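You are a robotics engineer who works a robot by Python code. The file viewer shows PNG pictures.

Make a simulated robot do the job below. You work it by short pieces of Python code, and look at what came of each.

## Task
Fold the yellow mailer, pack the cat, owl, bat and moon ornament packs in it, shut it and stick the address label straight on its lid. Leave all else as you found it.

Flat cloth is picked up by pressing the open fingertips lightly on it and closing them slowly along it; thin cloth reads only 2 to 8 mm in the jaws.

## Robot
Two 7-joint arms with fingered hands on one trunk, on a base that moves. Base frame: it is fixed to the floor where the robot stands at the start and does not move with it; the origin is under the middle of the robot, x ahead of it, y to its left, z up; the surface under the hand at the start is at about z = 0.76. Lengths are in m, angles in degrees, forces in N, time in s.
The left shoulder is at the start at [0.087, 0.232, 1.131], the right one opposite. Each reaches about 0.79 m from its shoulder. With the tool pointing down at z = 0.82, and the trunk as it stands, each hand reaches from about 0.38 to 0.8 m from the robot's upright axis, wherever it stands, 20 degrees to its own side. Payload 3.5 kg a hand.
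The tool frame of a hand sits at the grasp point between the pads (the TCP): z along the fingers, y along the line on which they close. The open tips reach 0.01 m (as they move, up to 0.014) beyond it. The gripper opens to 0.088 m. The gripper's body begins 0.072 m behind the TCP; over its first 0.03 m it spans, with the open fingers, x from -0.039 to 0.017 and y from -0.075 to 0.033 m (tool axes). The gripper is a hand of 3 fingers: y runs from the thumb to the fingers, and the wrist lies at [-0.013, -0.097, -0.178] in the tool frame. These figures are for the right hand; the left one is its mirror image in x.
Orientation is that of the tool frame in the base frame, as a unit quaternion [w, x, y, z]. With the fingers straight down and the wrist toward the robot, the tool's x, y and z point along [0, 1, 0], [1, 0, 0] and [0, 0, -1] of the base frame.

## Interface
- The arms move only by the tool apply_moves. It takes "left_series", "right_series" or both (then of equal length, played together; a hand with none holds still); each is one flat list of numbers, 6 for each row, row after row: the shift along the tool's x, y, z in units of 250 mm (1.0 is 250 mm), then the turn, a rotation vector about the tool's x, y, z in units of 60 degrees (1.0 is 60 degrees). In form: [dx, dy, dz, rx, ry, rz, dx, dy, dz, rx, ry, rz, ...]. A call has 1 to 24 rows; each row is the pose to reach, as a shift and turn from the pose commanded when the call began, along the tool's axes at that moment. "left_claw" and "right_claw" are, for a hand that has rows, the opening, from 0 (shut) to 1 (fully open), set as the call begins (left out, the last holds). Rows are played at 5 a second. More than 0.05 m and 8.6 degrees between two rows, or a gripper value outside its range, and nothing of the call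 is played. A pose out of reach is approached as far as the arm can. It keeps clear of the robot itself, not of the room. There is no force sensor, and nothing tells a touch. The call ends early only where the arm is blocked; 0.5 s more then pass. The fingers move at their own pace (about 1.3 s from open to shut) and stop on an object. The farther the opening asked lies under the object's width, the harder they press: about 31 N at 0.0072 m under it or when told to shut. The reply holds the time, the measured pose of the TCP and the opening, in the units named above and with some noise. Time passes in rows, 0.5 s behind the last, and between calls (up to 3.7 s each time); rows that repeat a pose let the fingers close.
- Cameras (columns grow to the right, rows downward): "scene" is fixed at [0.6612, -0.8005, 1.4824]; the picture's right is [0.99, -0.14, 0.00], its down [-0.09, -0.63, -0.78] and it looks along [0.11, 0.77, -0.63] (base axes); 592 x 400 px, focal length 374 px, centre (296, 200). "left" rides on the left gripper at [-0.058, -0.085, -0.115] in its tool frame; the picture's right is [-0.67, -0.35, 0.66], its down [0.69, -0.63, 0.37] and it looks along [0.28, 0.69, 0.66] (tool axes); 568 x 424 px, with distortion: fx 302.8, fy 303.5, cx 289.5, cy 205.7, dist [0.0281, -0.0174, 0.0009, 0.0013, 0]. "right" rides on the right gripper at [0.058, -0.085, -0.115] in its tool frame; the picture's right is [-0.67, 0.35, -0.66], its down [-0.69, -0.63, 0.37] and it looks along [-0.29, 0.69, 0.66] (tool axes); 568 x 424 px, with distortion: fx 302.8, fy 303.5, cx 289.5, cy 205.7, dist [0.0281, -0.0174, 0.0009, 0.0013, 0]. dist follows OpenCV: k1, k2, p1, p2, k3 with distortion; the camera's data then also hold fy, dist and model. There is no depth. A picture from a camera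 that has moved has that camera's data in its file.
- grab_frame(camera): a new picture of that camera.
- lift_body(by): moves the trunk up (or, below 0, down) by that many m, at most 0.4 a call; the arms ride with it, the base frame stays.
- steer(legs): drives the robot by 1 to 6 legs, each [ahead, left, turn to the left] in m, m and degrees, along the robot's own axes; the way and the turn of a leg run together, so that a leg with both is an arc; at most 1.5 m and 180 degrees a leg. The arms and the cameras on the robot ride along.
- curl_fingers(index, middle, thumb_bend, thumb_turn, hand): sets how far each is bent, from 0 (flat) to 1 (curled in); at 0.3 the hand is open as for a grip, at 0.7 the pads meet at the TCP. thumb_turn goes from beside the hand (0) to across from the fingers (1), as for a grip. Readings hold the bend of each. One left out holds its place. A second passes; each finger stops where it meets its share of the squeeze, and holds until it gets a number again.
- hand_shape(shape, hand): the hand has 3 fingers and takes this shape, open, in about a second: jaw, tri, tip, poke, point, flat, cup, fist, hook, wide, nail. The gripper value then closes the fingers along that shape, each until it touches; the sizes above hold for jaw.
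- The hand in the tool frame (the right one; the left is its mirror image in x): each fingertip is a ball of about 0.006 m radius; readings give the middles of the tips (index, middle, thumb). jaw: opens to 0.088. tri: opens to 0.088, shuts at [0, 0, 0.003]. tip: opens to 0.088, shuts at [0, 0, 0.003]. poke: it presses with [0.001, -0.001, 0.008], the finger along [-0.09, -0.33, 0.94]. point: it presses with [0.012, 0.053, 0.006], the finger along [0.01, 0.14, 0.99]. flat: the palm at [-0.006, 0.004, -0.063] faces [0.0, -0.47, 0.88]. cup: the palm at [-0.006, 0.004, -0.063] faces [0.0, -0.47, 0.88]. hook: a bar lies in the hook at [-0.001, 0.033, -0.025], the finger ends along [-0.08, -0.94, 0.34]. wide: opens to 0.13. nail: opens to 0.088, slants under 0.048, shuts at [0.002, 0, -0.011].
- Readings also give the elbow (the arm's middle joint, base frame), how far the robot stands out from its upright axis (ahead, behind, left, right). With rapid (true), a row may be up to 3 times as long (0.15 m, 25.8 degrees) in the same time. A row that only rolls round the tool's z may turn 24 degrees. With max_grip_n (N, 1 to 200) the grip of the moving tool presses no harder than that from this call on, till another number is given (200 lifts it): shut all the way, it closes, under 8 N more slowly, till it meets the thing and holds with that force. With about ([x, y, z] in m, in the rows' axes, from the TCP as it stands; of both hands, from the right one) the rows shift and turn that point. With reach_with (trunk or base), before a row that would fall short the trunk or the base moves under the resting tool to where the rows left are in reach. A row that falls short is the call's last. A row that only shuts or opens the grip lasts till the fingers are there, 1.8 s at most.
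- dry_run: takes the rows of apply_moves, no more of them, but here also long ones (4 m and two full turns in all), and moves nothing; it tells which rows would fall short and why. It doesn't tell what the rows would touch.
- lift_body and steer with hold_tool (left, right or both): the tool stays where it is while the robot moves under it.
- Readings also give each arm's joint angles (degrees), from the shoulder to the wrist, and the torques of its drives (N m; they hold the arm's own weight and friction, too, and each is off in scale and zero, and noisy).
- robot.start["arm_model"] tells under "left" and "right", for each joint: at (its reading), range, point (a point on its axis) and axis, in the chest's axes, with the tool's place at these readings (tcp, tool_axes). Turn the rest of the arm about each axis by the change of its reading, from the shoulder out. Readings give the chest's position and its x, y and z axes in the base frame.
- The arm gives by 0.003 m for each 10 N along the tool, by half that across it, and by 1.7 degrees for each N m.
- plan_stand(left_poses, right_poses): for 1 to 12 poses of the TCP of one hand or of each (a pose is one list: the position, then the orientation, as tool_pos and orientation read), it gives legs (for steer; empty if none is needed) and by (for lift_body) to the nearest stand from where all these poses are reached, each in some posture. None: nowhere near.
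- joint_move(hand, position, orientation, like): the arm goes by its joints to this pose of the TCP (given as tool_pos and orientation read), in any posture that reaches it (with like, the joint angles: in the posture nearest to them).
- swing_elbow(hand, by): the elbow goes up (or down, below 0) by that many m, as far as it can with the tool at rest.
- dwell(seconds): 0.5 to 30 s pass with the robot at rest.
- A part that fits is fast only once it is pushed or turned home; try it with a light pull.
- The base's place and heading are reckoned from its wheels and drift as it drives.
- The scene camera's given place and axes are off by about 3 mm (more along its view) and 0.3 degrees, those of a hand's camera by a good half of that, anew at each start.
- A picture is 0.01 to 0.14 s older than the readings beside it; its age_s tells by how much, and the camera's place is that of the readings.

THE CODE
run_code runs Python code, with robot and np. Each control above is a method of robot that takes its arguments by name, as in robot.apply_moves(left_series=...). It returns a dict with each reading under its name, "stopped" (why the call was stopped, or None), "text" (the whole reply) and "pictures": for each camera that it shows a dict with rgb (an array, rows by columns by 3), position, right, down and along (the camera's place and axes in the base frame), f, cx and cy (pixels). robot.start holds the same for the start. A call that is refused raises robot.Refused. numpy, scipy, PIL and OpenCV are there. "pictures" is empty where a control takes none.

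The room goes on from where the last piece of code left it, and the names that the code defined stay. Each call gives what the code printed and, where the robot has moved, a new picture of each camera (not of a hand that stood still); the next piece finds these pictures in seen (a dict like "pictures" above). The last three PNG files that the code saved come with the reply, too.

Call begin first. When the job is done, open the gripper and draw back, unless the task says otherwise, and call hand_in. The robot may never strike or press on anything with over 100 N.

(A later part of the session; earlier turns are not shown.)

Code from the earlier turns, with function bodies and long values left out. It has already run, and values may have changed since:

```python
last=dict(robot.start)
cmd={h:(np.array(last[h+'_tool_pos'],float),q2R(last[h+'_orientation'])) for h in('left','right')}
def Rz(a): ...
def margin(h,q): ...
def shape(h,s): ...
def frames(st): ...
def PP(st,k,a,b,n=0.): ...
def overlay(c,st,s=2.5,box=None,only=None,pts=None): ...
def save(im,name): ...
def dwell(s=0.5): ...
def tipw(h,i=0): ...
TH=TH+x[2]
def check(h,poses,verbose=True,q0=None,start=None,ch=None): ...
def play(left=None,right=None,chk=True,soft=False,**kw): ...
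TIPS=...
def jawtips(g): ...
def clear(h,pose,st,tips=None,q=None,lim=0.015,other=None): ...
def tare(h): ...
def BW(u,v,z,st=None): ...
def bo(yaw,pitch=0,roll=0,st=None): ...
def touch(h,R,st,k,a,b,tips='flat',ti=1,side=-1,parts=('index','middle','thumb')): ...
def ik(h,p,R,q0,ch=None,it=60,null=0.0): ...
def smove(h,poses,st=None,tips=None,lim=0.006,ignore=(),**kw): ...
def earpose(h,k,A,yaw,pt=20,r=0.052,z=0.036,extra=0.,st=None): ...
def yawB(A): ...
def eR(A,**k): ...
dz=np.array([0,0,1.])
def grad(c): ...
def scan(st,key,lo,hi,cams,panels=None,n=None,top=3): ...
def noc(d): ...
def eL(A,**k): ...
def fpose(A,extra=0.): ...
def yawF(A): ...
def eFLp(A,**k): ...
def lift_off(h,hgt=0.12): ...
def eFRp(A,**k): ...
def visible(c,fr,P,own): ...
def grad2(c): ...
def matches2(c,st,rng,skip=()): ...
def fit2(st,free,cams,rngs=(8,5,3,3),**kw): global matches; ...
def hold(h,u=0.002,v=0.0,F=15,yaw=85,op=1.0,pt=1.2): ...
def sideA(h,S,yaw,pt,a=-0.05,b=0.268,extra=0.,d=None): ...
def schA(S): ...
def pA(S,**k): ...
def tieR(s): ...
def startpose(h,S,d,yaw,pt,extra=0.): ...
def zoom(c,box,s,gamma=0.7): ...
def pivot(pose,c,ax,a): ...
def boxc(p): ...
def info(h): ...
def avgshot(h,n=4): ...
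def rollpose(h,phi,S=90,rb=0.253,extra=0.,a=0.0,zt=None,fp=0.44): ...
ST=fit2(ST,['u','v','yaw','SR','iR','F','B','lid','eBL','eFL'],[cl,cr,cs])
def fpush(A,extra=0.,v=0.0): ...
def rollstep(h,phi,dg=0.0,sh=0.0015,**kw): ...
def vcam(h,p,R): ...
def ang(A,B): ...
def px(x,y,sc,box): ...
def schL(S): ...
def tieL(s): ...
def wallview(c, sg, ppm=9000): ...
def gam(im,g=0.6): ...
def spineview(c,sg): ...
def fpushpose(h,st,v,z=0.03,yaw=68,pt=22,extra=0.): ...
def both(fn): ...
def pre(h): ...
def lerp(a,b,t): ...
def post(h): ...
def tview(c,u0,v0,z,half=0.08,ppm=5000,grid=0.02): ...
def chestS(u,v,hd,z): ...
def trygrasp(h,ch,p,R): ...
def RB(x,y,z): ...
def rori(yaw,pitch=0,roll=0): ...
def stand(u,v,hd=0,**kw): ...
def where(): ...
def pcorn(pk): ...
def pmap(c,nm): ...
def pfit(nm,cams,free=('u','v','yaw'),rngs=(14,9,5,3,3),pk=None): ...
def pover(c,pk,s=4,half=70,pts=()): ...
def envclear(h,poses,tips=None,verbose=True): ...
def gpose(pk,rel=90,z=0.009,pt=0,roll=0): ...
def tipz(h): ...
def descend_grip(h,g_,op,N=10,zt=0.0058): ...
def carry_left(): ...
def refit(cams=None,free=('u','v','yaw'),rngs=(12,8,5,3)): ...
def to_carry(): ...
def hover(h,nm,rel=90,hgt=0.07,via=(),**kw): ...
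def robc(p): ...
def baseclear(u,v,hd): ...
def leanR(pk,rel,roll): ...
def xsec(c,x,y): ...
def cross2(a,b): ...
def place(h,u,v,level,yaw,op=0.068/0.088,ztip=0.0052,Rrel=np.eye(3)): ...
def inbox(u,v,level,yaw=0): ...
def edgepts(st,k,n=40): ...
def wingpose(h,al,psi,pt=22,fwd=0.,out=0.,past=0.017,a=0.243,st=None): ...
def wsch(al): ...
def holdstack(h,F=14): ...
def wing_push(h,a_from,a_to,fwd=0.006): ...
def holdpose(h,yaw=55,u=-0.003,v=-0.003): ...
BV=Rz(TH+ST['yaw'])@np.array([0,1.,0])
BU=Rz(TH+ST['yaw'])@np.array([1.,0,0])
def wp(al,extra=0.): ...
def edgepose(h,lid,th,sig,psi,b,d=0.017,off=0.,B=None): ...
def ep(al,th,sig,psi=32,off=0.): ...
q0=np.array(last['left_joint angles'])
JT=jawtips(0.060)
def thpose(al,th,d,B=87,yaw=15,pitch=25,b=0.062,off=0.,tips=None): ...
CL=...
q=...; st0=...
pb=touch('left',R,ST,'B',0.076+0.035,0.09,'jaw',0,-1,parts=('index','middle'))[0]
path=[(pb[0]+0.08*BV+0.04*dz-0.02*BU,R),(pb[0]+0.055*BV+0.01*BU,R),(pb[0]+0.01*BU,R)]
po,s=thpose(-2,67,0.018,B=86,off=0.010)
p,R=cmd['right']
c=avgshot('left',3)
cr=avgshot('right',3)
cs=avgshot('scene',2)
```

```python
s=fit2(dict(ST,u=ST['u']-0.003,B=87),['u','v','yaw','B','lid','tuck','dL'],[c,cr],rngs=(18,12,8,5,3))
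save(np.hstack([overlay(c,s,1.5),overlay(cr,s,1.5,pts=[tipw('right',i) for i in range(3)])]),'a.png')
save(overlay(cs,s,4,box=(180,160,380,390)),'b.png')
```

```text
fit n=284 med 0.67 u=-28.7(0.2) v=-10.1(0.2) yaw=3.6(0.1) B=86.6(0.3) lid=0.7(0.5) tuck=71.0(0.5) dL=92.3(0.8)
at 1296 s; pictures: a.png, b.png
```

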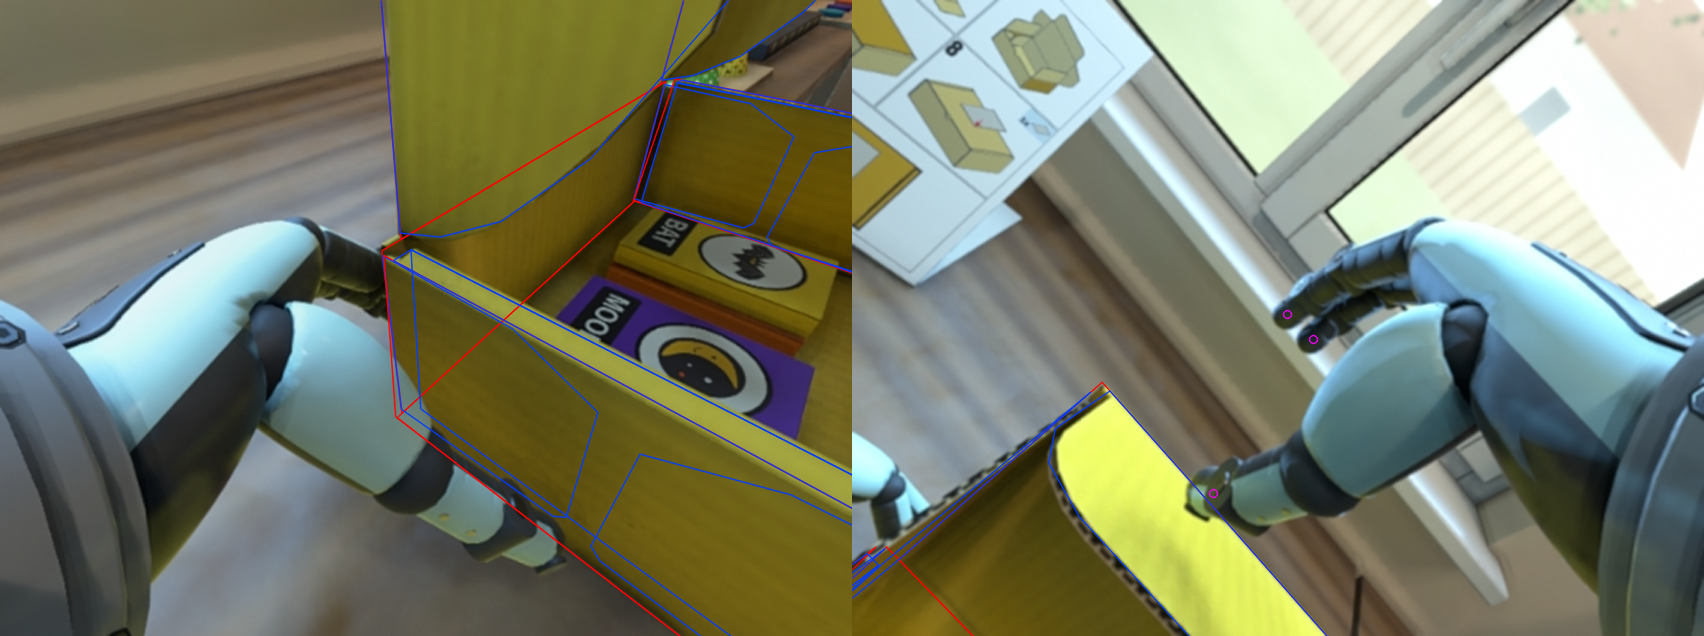

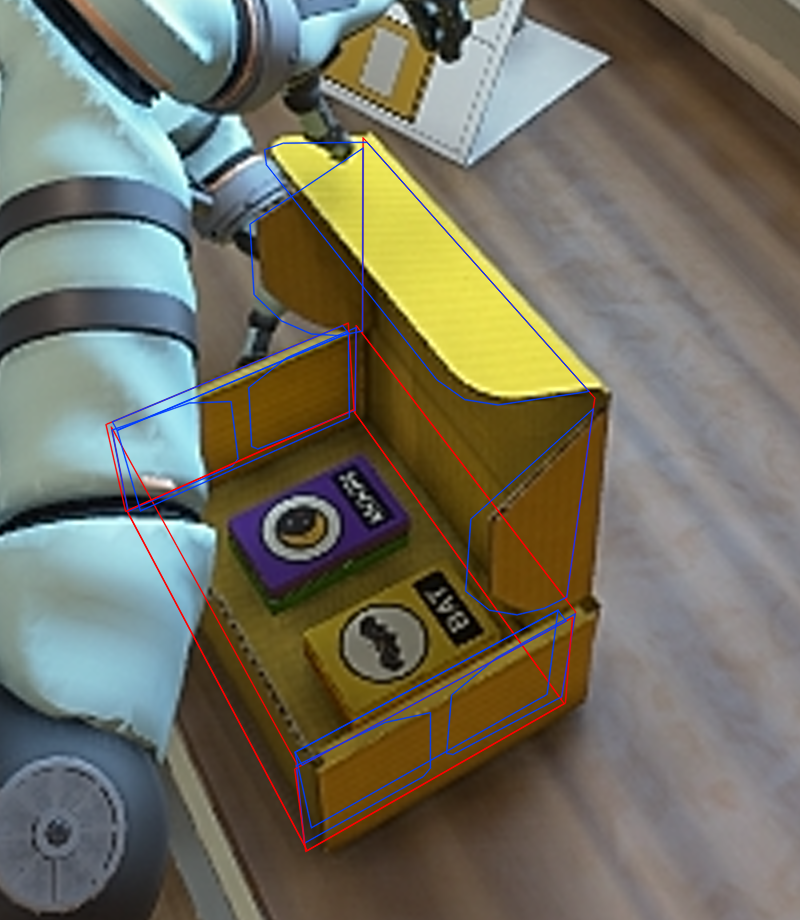

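```python
ST.update(u=s['u'],v=s['v'],yaw=3.2,B=86.5,lid=1.2,tuck=69,dL=88)
cs=avgshot('scene',5)
s2=fit2(dict(ST,u=ST['u']+0.003,v=ST['v']-0.008),['u','v','yaw','B','lid','tuck','dL','dR'],[cs],rngs=(6,4,3,2))
save(np.hstack([overlay(cs,s2,6,box=(250,230,350,380)),zoom(cs,(250,230,350,380),6)]),'b.png')
```

```text
fit n=442 med 0.35 u=-20.4(0.4) v=-14.2(0.2) yaw=4.1(0.1) B=84.5(0.5) lid=4.4(0.7) tuck=68.6(0.7) dL=83.2(2.4) dR=80.9(0.7)
at 1296 s; pictures: b.png
```

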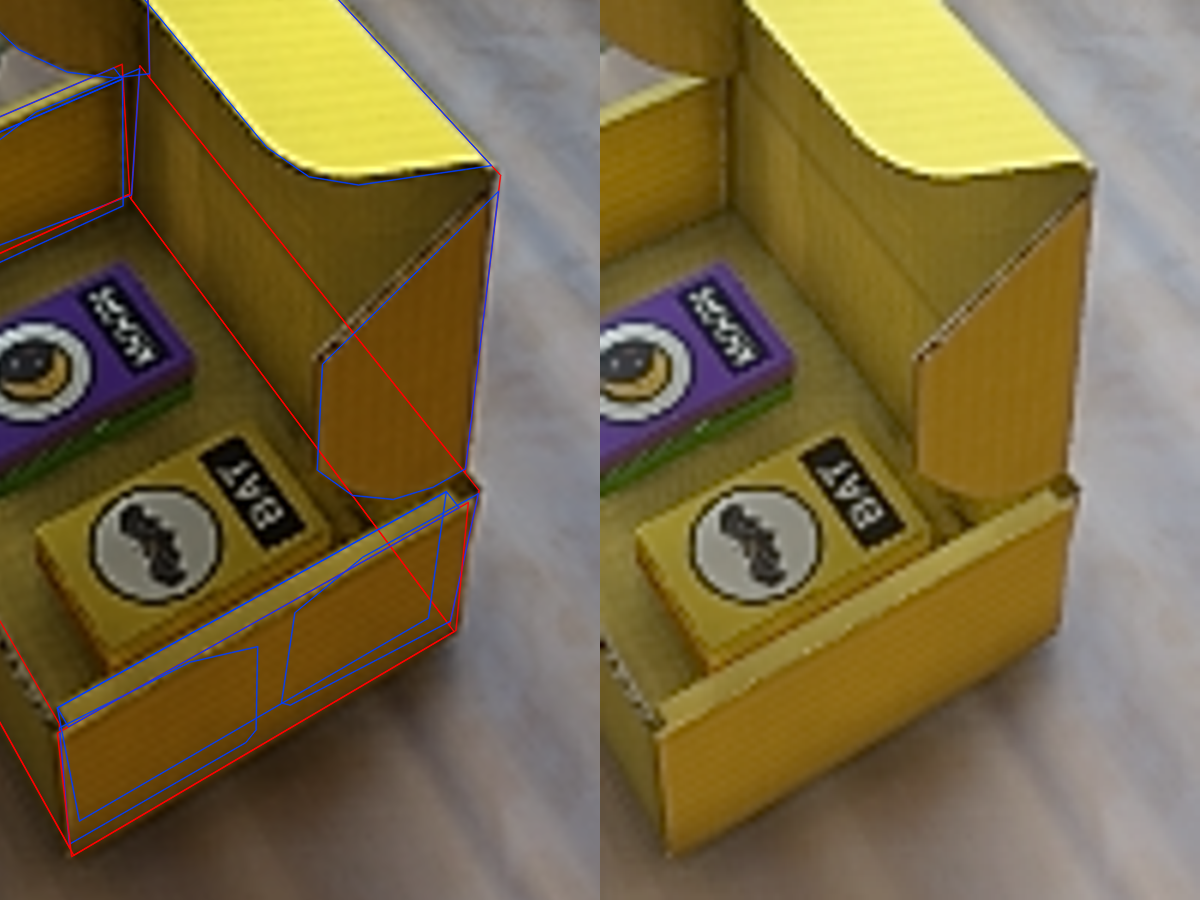

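```python
def look2(al,th,free=('lid','tuck','B')):
    c=avgshot('left',2); cr=avgshot('right',3); cs=avgshot('scene',3)
    s=fit2(dict(ST,B=87,lid=al+3,tuck=th),list(free),[c,cr],rngs=(16,11,7,5,3))
    print('alpha %.1f'%(s['B']+s['lid']-90),'edge',boxc(PP(s,'tuck',0.3718,0.06),).round(4))
    Rp,t=frames(s)['tuck']; print('thumb on tuck',((tipw('right',2)-t)@Rp).round(4))
    Rp,t=frames(s)['lid']; print('index on lid',((tipw('right',0)-t)@Rp).round(4))
    save(np.hstack([overlay(c,s,1.5),overlay(cr,s,1.5,pts=[tipw('right',i) for i in range(3)])]),'a.png'); save(zoom(cs,(190,190,350,385),5),'b.png')
    return s,c,cr,cs
seq=[(-2,69,0.018),(-1,82,0.0195),(4,94,0.021),(12,97,0.022),(20,97,0.023)]
play(right=[thpose(*x)[0] for x in seq],step=0.005,quiet=True); dwell(0.5); info('right'); info('left')
s,c,cr,cs=look2(20,95)
```

```text
tips [[42.0, 87.0, 229.0], [45.0, 72.0, 230.0], [-21.0, 64.0, 199.0]] bend [0.43, 0.43, 0.42, 0.99] F [-0.3 -2.   4.5] err [-2.9  2.4  1.6]
tips [[92.0, 85.0, 35.0], [96.0, 93.0, 24.0], [6.0, 137.0, 31.0]] bend [0.3, 0.3, 0.35, 0.97] F [-0.4  0.2  0.3] err [-1.   1.1  0.9]
fit n=214 med 0.95 lid=16.2(0.4) tuck=112.8(44.3) B=92.1(0.3)
alpha 18.2 edge [-0.027   0.06    0.1684]
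thumb on tuck [ 0.3472  0.0644 -0.0191]
index on lid [ 0.3083  0.087  -0.0187]
at 1301 s; pictures: scene, right, a.png, b.png
```

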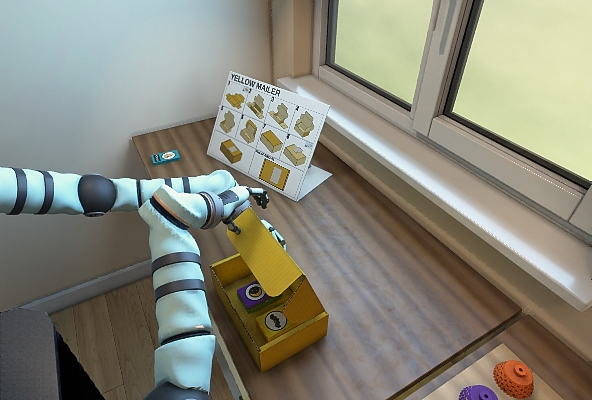

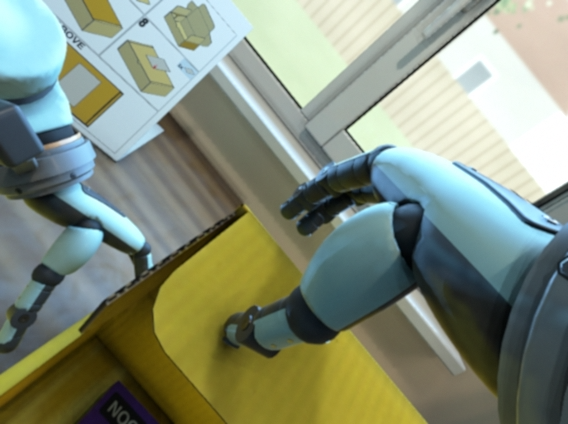

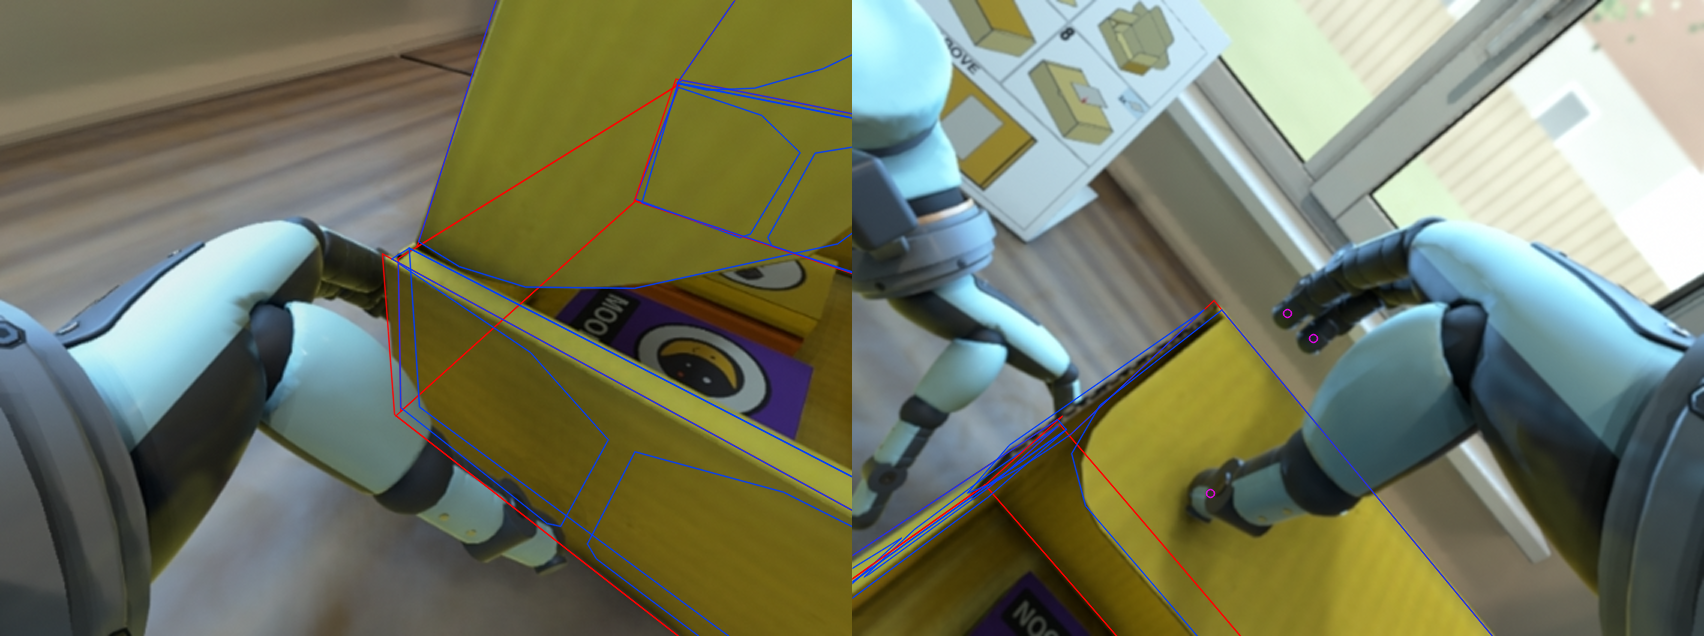

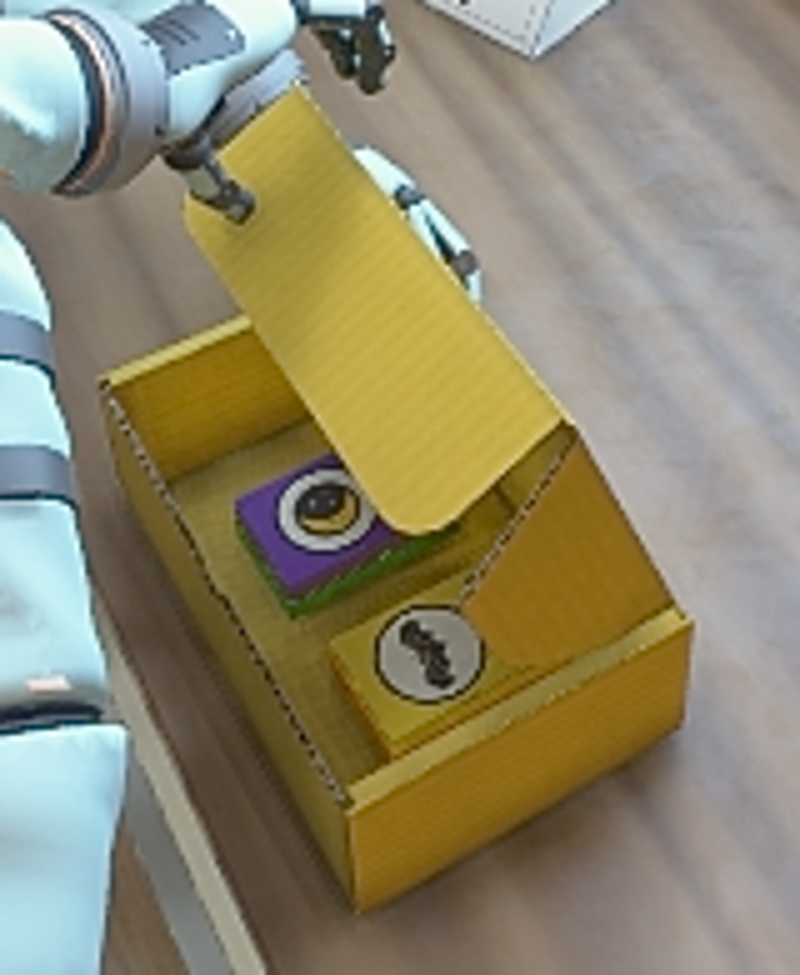

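```python
SC=dict(u=-0.0204,v=-0.0142,yaw=4.1)
def scfit(cs,al,th,B=91,free=('u','v','yaw','lid','tuck','dR','B')):
    s=fit2(dict(ST,**SC,B=B,lid=al+90-B,tuck=th,dR=85),list(free),[cs],rngs=(6,4,3,2))
    e=Rz(-(TH+s['yaw']))@(PP(s,'tuck',0.3718,-0.06)-PP(s,'base',0,0)); print('scene: alpha %.1f'%(s['B']+s['lid']-90),'edge',e.round(4)); return s
s=scfit(cs,18,97)
seq=[(27,97,0.0235),(35,98,0.0245)]
play(right=[thpose(*x,B=90)[0] for x in seq],step=0.005,quiet=True); dwell(0.5); info('right'); info('left')
s,c,cr,cs=look2(33,98,free=('lid','B')); s=scfit(cs,33,98)
save(np.hstack([overlay(cs,s,5,box=(190,190,350,385)),zoom(cs,(190,190,350,385),5)]),'b.png')
```

```text
fit n=327 med 0.30 u=-20.7(0.3) v=-14.5(0.2) yaw=4.2(0.1) lid=19.8(0.8) tuck=93.7(2.1) dR=85.3(1.7) B=89.6(0.5)
scene: alpha 19.4 edge [-0.0386 -0.06    0.1874]
tips [[12.0, 88.0, 202.0], [14.0, 74.0, 201.0], [-50.0, 66.0, 172.0]] bend [0.41, 0.43, 0.45, 0.99] F [ 1.9 -2.6  4.1] err [-3.4  3.3  2. ]
tips [[92.0, 85.0, 35.0], [96.0, 93.0, 24.0], [6.0, 137.0, 32.0]] bend [0.3, 0.3, 0.35, 0.97] F [ 0.2 -0.2  0.1] err [-0.9  1.1  1. ]
fit n=227 med 0.96 lid=24.7(0.4) B=92.2(0.3)
alpha 26.9 edge [-0.0526  0.06    0.1658]
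thumb on tuck [ 0.3659  0.0664 -0.0032]
index on lid [ 0.2933  0.0882 -0.003 ]
fit n=394 med 0.37 u=-20.9(0.3) v=-14.4(0.3) yaw=4.2(0.1) lid=30.0(0.5) tuck=96.8(1.2) dR=83.6(1.5) B=88.7(0.4)
scene: alpha 28.7 edge [-0.0514 -0.06    0.1641]
at 1304 s; pictures: scene, right, a.png, b.png
```

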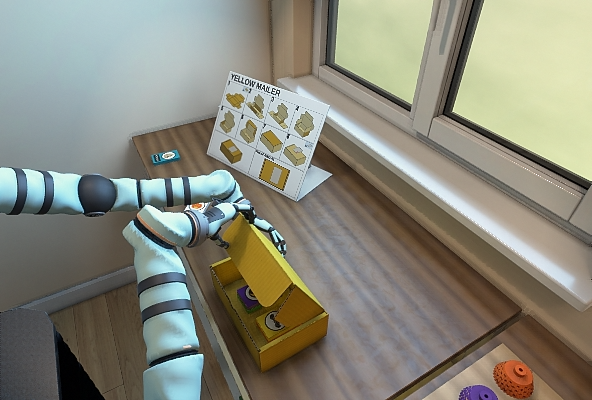

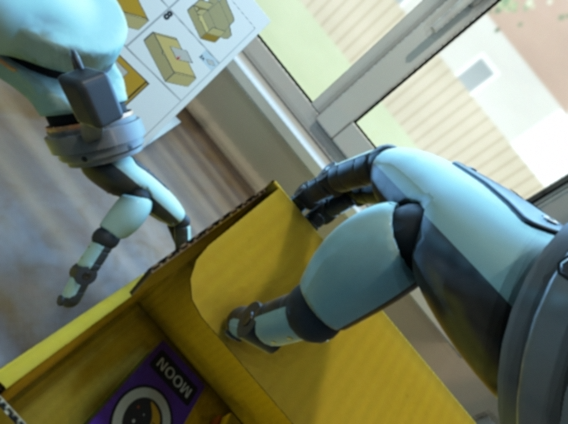

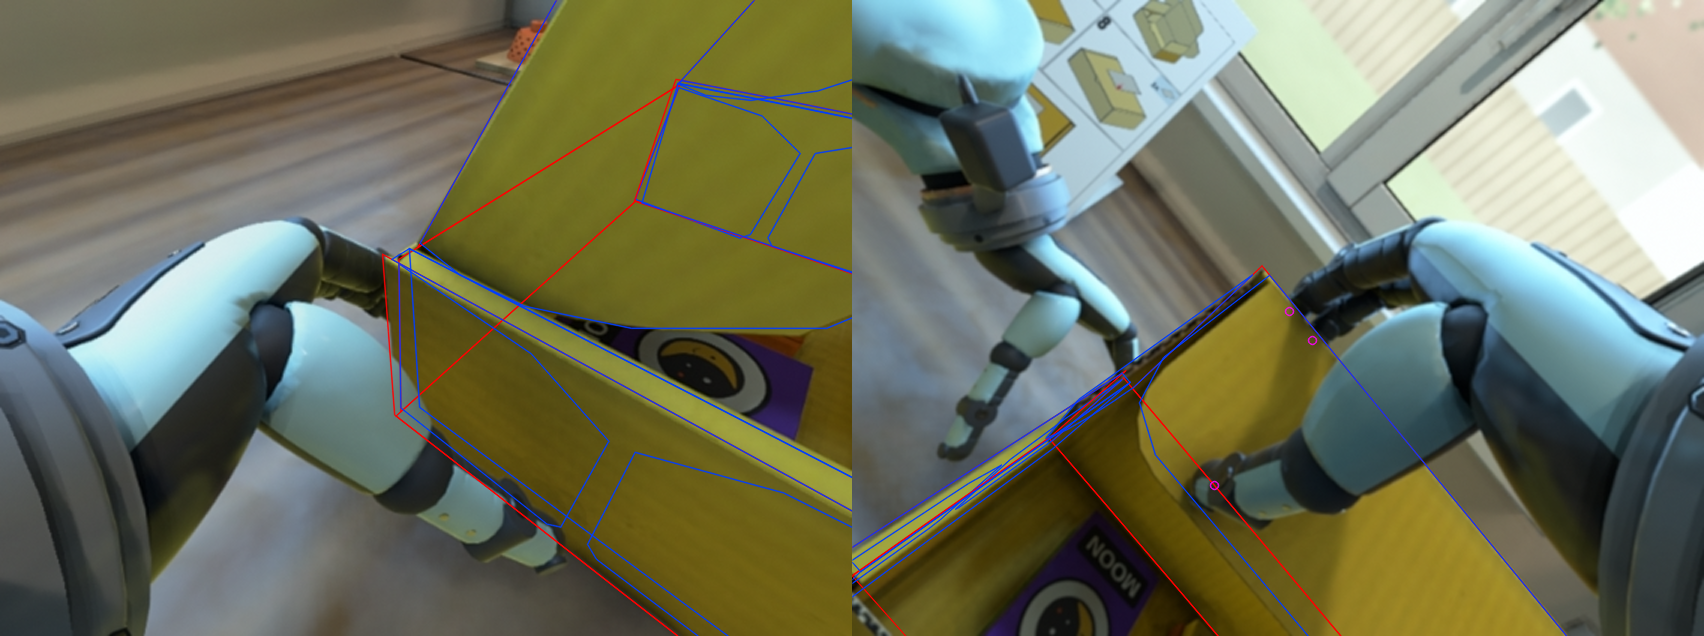

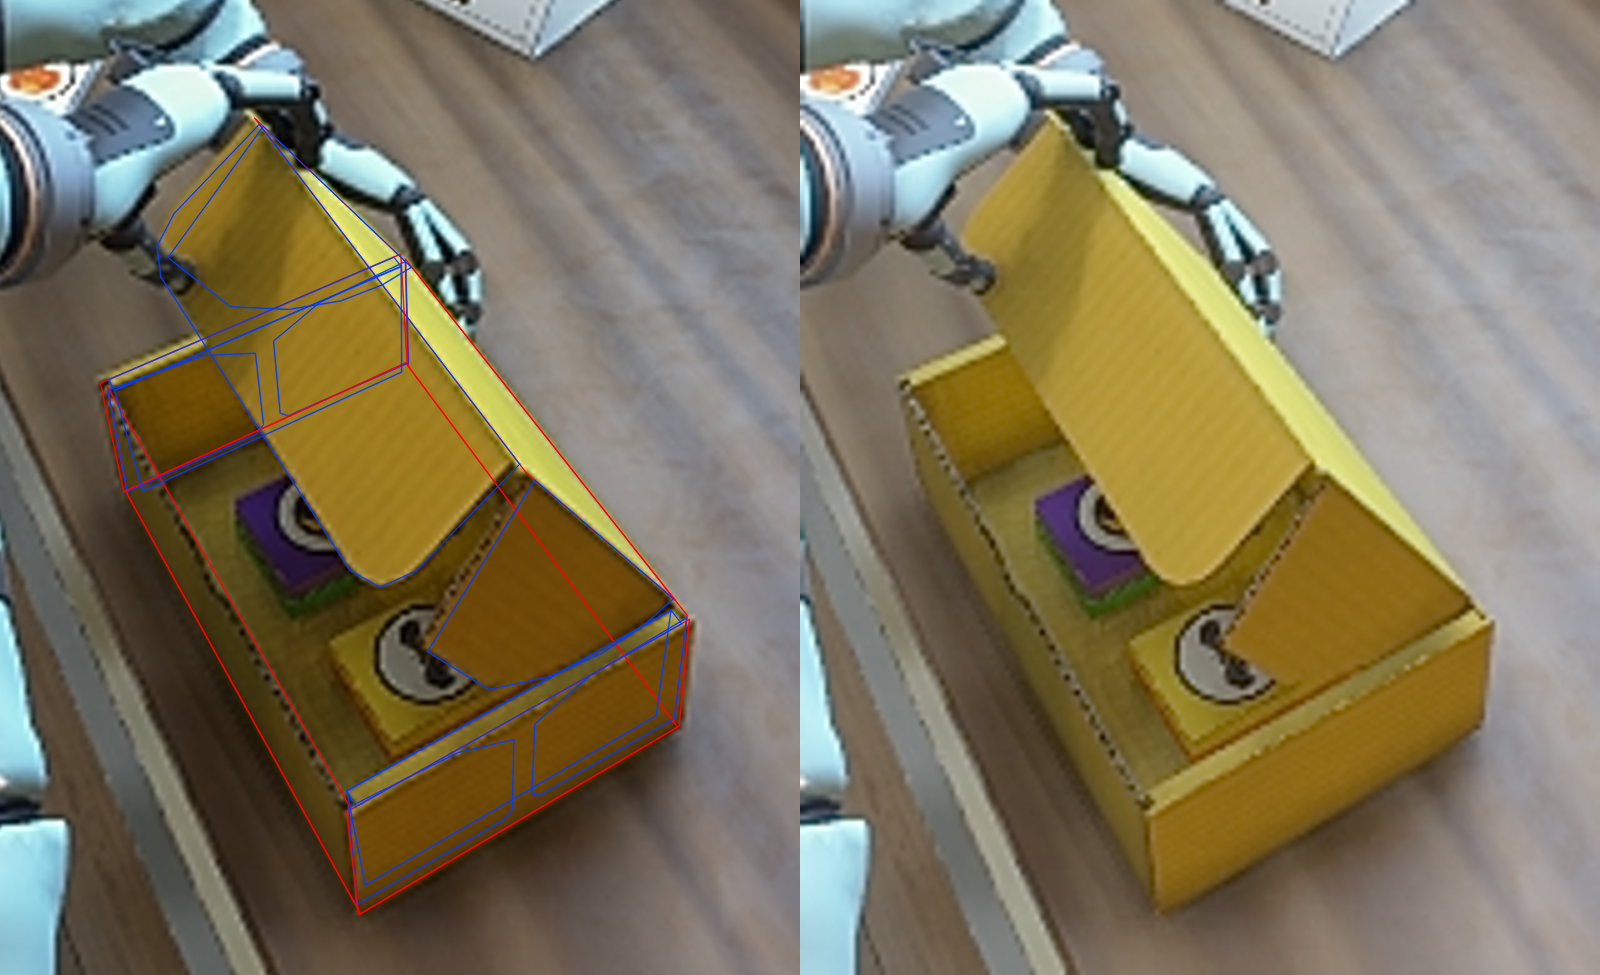

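```python
print(last['right_fingertips'],last['right_finger_gap'])
from scipy.optimize import brentq
def twopose(al,th,d,B=90,fo=0.0065,off=0.,b=0.062):
    def g(pt):
        po,s=thpose(al,th,d,B=B,pitch=pt,off=off,b=b); Rp,t=frames(s)['lid']
        return -((po[0]+po[1]@np.array(JT[0])-t)@Rp)[2]-fo
    pt=brentq(g,-25,50); po,s=thpose(al,th,d,B=B,pitch=pt,off=off,b=b); Rp,t=frames(s)['lid']
    return po,s,pt,0.3-((po[0]+po[1]@np.array(JT[0])-t)@Rp)[0]
q=np.array(last['right_joint angles']); st0=cmd['right']
for al,th,d in [(29,98,0.008),(33,99,0.012),(38,100,0.016),(45,102,0.021),(52,104,0.025),(57,106,0.027),(61,106,0.028),(66,105,0.028),(68,104,0.028)]:
    po,s,pt,e=twopose(al,th,d); ok,q=check('right',[po],verbose=False,q0=q,start=st0); st0=po
    print(al,th,d,'pitch %.1f e %.3f'%(pt,e),ok,round(margin('right',q)),boxc(po[0]).round(3),boxc(PP(s,'tuck',0.3718,0.06)).round(3),clear('right',po,s,JT,q,0.01))
print(boxc(cmd['right'][0]))
```

```text
[[0.0058, 0.038, 0.0026], [-0.0088, 0.036, 0.0029], [0.0004, -0.0339, 0.0027]] 0.0585
Traceback (most recent call last):
  File "code210", line 11, in <module>
    po,s,pt,e=twopose(al,th,d); ok,q=check('right',[po],verbose=False,q0=q,start=st0); st0=po
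              ~~~~~~~^^^^^^^^^
  File "code210", line 7, in twopose
    pt=brentq(g,-25,50); po,s=thpose(al,th,d,B=B,pitch=pt,off=off,b=b); Rp,t=frames(s)['lid']
ValueError: f(a) and f(b) must have different signs
at 1304 s; pictures: none, as the robot has not moved
```

```python
def twopose(al,th,d,B=90,fo=0.0065,off=0.,b=0.062):
    def g(pt):
        po,s=thpose(al,th,d,B=B,pitch=pt,off=off,b=b); Rp,t=frames(s)['lid']
        return -((po[0]+po[1]@np.array(JT[0])-t)@Rp)[2]-fo
    pt=brentq(g,-40,al); po,s=thpose(al,th,d,B=B,pitch=pt,off=off,b=b); Rp,t=frames(s)['lid']
    return po,s,pt,0.3-((po[0]+po[1]@np.array(JT[0])-t)@Rp)[0]
q=np.array(last['right_joint angles']); st0=cmd['right']
for al,th,d in [(31,98,0.011),(34,99,0.013),(38,100,0.016),(45,102,0.021),(52,104,0.025),(57,106,0.027),(61,106,0.028),(66,105,0.028),(68,104,0.028)]:
    po,s,pt,e=twopose(al,th,d); ok,q=check('right',[po],verbose=False,q0=q,start=st0); st0=po
    print(al,th,d,'pitch %.1f e %.3f'%(pt,e),ok,round(margin('right',q)),boxc(po[0]).round(3),boxc(PP(s,'tuck',0.3718,0.06)).round(3),clear('right',po,s,JT,q,0.01))
print(boxc(cmd['right'][0]))
```

```text
31 98 0.011 pitch 21.4 e 0.012 True 37 [-0.02   0.07   0.185] [-0.056  0.06   0.157] {'index-lid': 0, 'thumb-tuck': 1, 'middle-lid': 3, 'index-tuck': 4, 'middle-tuck': 9}
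34 99 0.013 pitch 17.6 e 0.021 True 37 [-0.022  0.071  0.176] [-0.059  0.06   0.149] {'index-lid': -1, 'thumb-tuck': 0, 'middle-lid': 3}
38 100 0.016 pitch 14.5 e 0.030 True 36 [-0.024  0.071  0.166] [-0.063  0.06   0.138] {'index-lid': 0, 'thumb-tuck': 1, 'middle-lid': 2}
45 102 0.021 pitch 12.8 e 0.040 True 36 [-0.029  0.071  0.151] [-0.067  0.06   0.12 ] {'index-lid': -1, 'thumb-tuck': 1, 'middle-lid': 2}
52 104 0.025 pitch 13.8 e 0.046 True 37 [-0.033  0.071  0.137] [-0.069  0.06   0.101] {'index-lid': -1, 'thumb-tuck': 1, 'middle-lid': 2}
57 106 0.027 pitch 15.9 e 0.050 True 38 [-0.035  0.071  0.127] [-0.069  0.06   0.087] {'index-lid': -1, 'middle-lid': 1, 'thumb-tuck': 1}
61 106 0.028 pitch 18.5 e 0.051 True 38 [-0.038  0.071  0.119] [-0.069  0.06   0.077] {'index-lid': 0, 'thumb-tuck': 0, 'middle-lid': 1}
66 105 0.028 pitch 23.3 e 0.050 True 39 [-0.042  0.07   0.11 ] [-0.07   0.06   0.065] {'index-lid': -1, 'thumb-tuck': 0, 'middle-lid': 1}
68 104 0.028 pitch 25.2 e 0.050 True 39 [-0.043  0.07   0.106] [-0.071  0.06   0.06 ] {'index-lid': -1, 'thumb-tuck': 0, 'middle-lid': 1, 'thumb-F': 5}
[-0.01749692  0.07022575  0.1866146 ]
at 1304 s; pictures: none, as the robot has not moved
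```

```python
seq=[(32,98,0.011),(35,99,0.013),(39,100,0.016),(44,101,0.020),(48,102,0.023)]
play(right=[twopose(*x,fo=0.0055)[0] for x in seq],step=0.004,dang=2,quiet=True); dwell(0.5); info('right'); info('left'); print(last['right_fingertips'])
s,c,cr,cs=look2(46,101,free=('lid','B','tuck')); s=scfit(cs,46,101,B=89)
save(np.hstack([overlay(cs,s,5,box=(190,190,350,385)),zoom(cs,(190,190,350,385),5)]),'b.png')
```

```text
tips [[-1.0, 89.0, 151.0], [-0.0, 74.0, 151.0], [-66.0, 66.0, 139.0]] bend [0.43, 0.46, 0.46, 0.99] F [ 0.  -3.2  5.8] err [-2.7  3.1  2.7]
tips [[91.0, 85.0, 35.0], [95.0, 93.0, 24.0], [6.0, 137.0, 32.0]] bend [0.3, 0.3, 0.35, 0.97] F [ 0.1 -0.7 -0.2] err [-1.2  1.1  1.2]
[[0.006, 0.0352, 0.0034], [-0.0089, 0.0319, 0.003], [0.0009, -0.0342, 0.0018]]
fit n=248 med 0.78 lid=48.8(0.2) B=89.0(0.2) tuck=95.7(1.1)
alpha 47.8 edge [-0.0744  0.06    0.117 ]
thumb on tuck [ 0.3489  0.0664 -0.0059]
index on lid [ 0.2615  0.0891 -0.0033]
fit n=371 med 0.35 u=-20.9(0.3) v=-13.9(0.3) yaw=4.3(0.1) lid=50.0(0.5) tuck=99.4(0.6) dR=89.5(1.6) B=88.9(0.4)
scene: alpha 48.8 edge [-0.0712 -0.06    0.1126]
at 1308 s; pictures: scene, right, a.png, b.png
```

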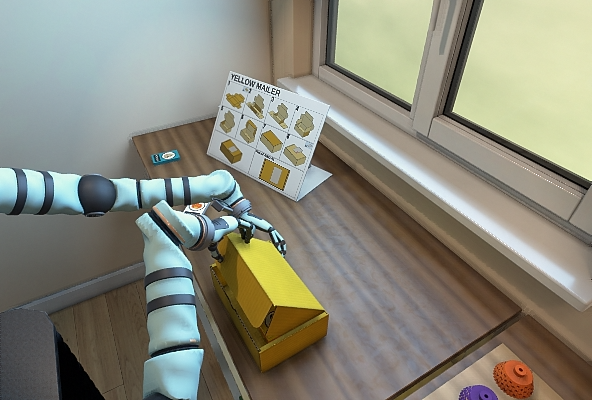

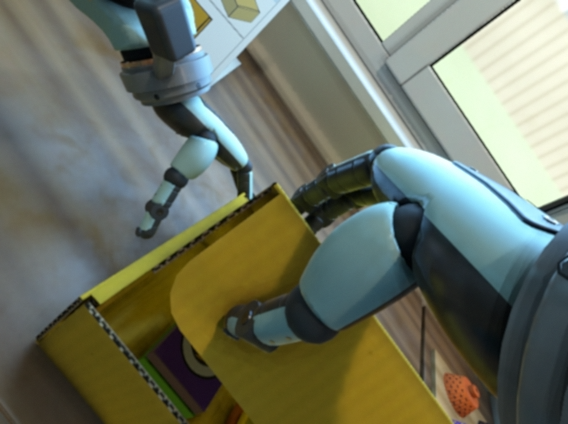

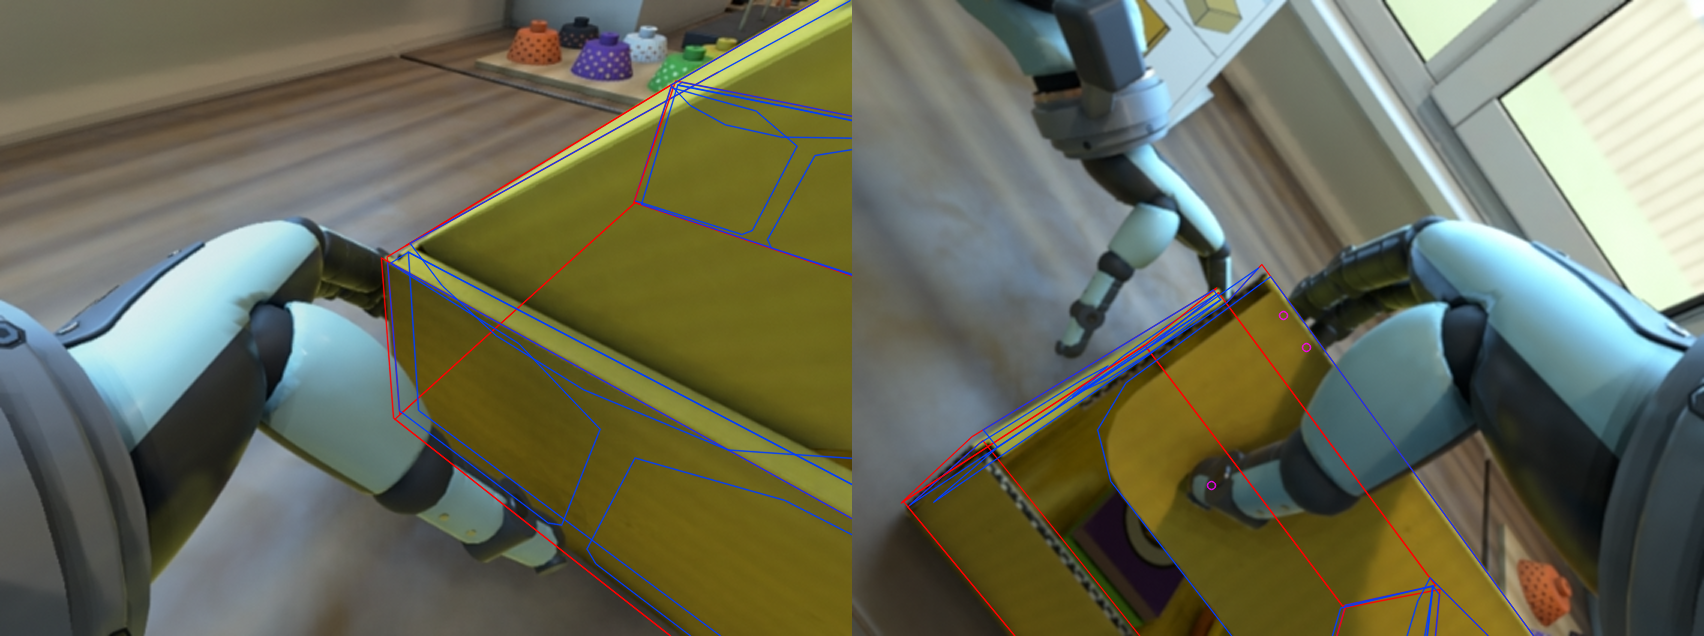

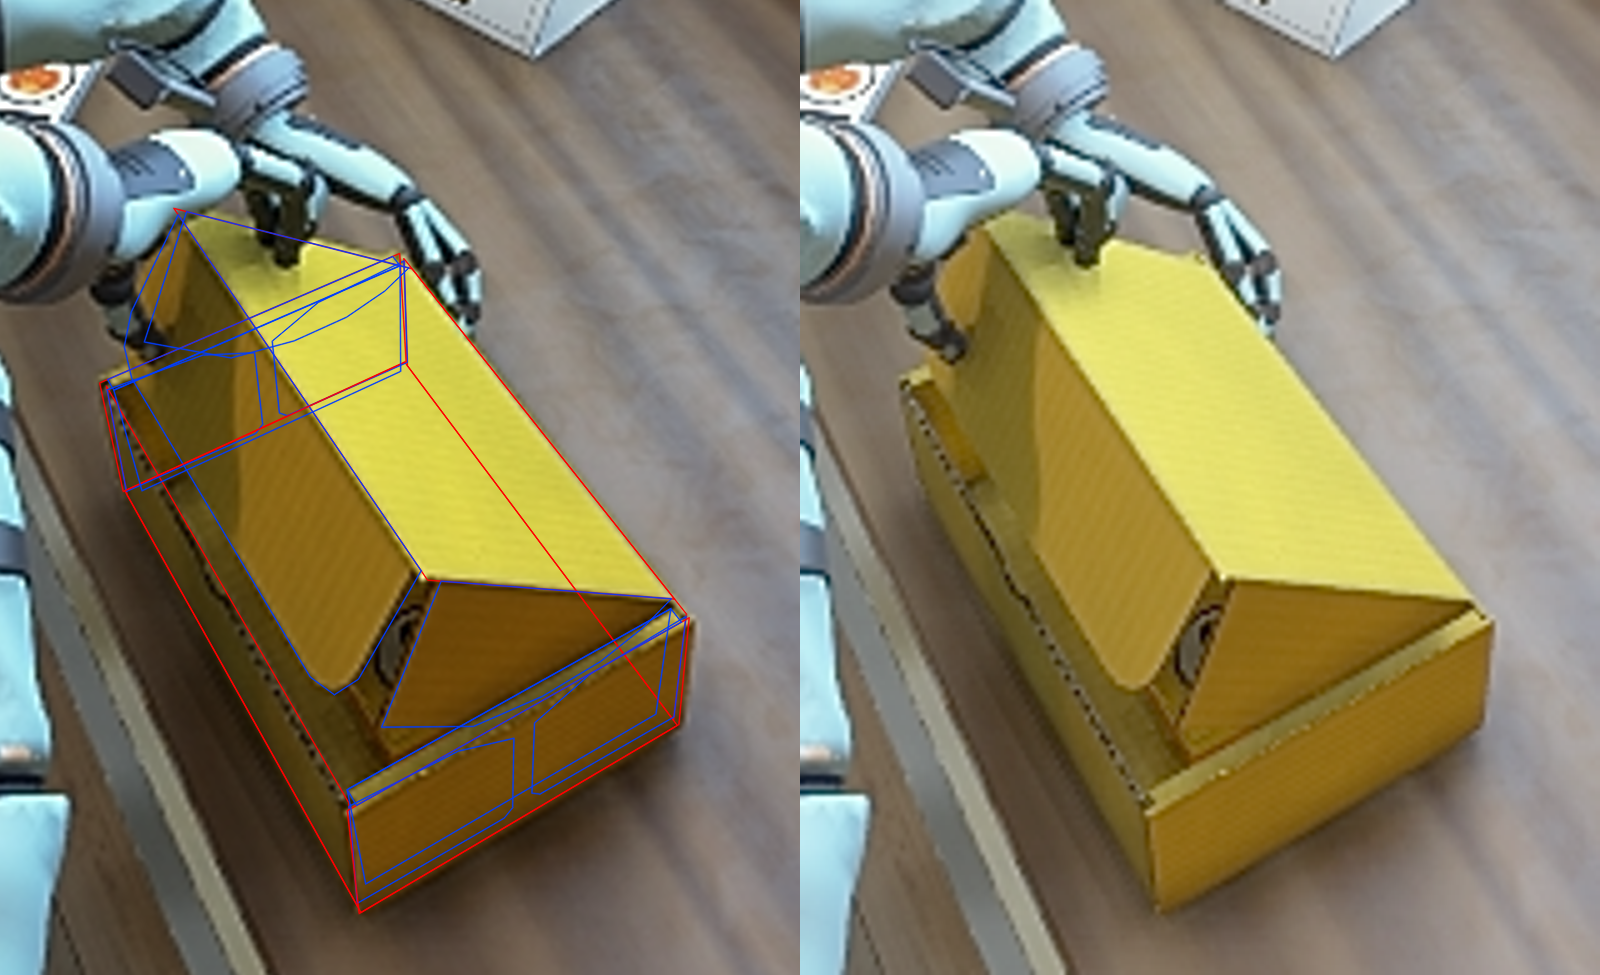

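```python
seq=[(52,104,0.025),(57,106,0.027)]
play(right=[twopose(*x,fo=0.0055)[0] for x in seq],step=0.003,dang=2,quiet=True); dwell(0.5); info('right'); info('left'); print(last['right_fingertips'])
s,c,cr,cs=look2(57,103,free=('lid','B','tuck','u','F')); s=scfit(cs,57,103,B=89,free=('u','v','yaw','lid','tuck','B','F'))
save(np.hstack([overlay(cs,s,6,box=(200,220,340,385)),zoom(cs,(200,220,340,385),6)]),'b.png')
```

```text
tips [[-4.0, 88.0, 136.0], [-2.0, 73.0, 135.0], [-68.0, 65.0, 119.0]] bend [0.43, 0.46, 0.45, 0.99] F [ 2.8 -1.4  5.3] err [-1.4  2.2  3.6]
tips [[91.0, 85.0, 35.0], [95.0, 93.0, 24.0], [6.0, 137.0, 32.0]] bend [0.3, 0.3, 0.35, 0.97] F [ 0.8 -0.7 -0.4] err [-1.2  1.1  1.1]
[[0.006, 0.0352, 0.0034], [-0.0091, 0.0327, 0.0032], [0.0004, -0.0346, 0.0024]]
fit n=229 med 0.66 lid=46.2(0.6) B=101.5(0.6) tuck=81.7(3.9) u=-7.7(0.9) F=75.3(0.8)
alpha 57.7 edge [-0.0895  0.0588  0.0984]
thumb on tuck [0.3421 0.0662 0.003 ]
index on lid [ 0.2578  0.089  -0.0061]
fit n=369 med 0.40 u=-17.8(0.6) v=-14.0(0.3) yaw=4.6(0.1) lid=59.2(0.6) tuck=98.9(0.5) B=89.1(0.5) F=91.7(0.5)
scene: alpha 58.3 edge [-0.076  -0.06    0.0878]
at 1310 s; pictures: scene, right, a.png, b.png
```

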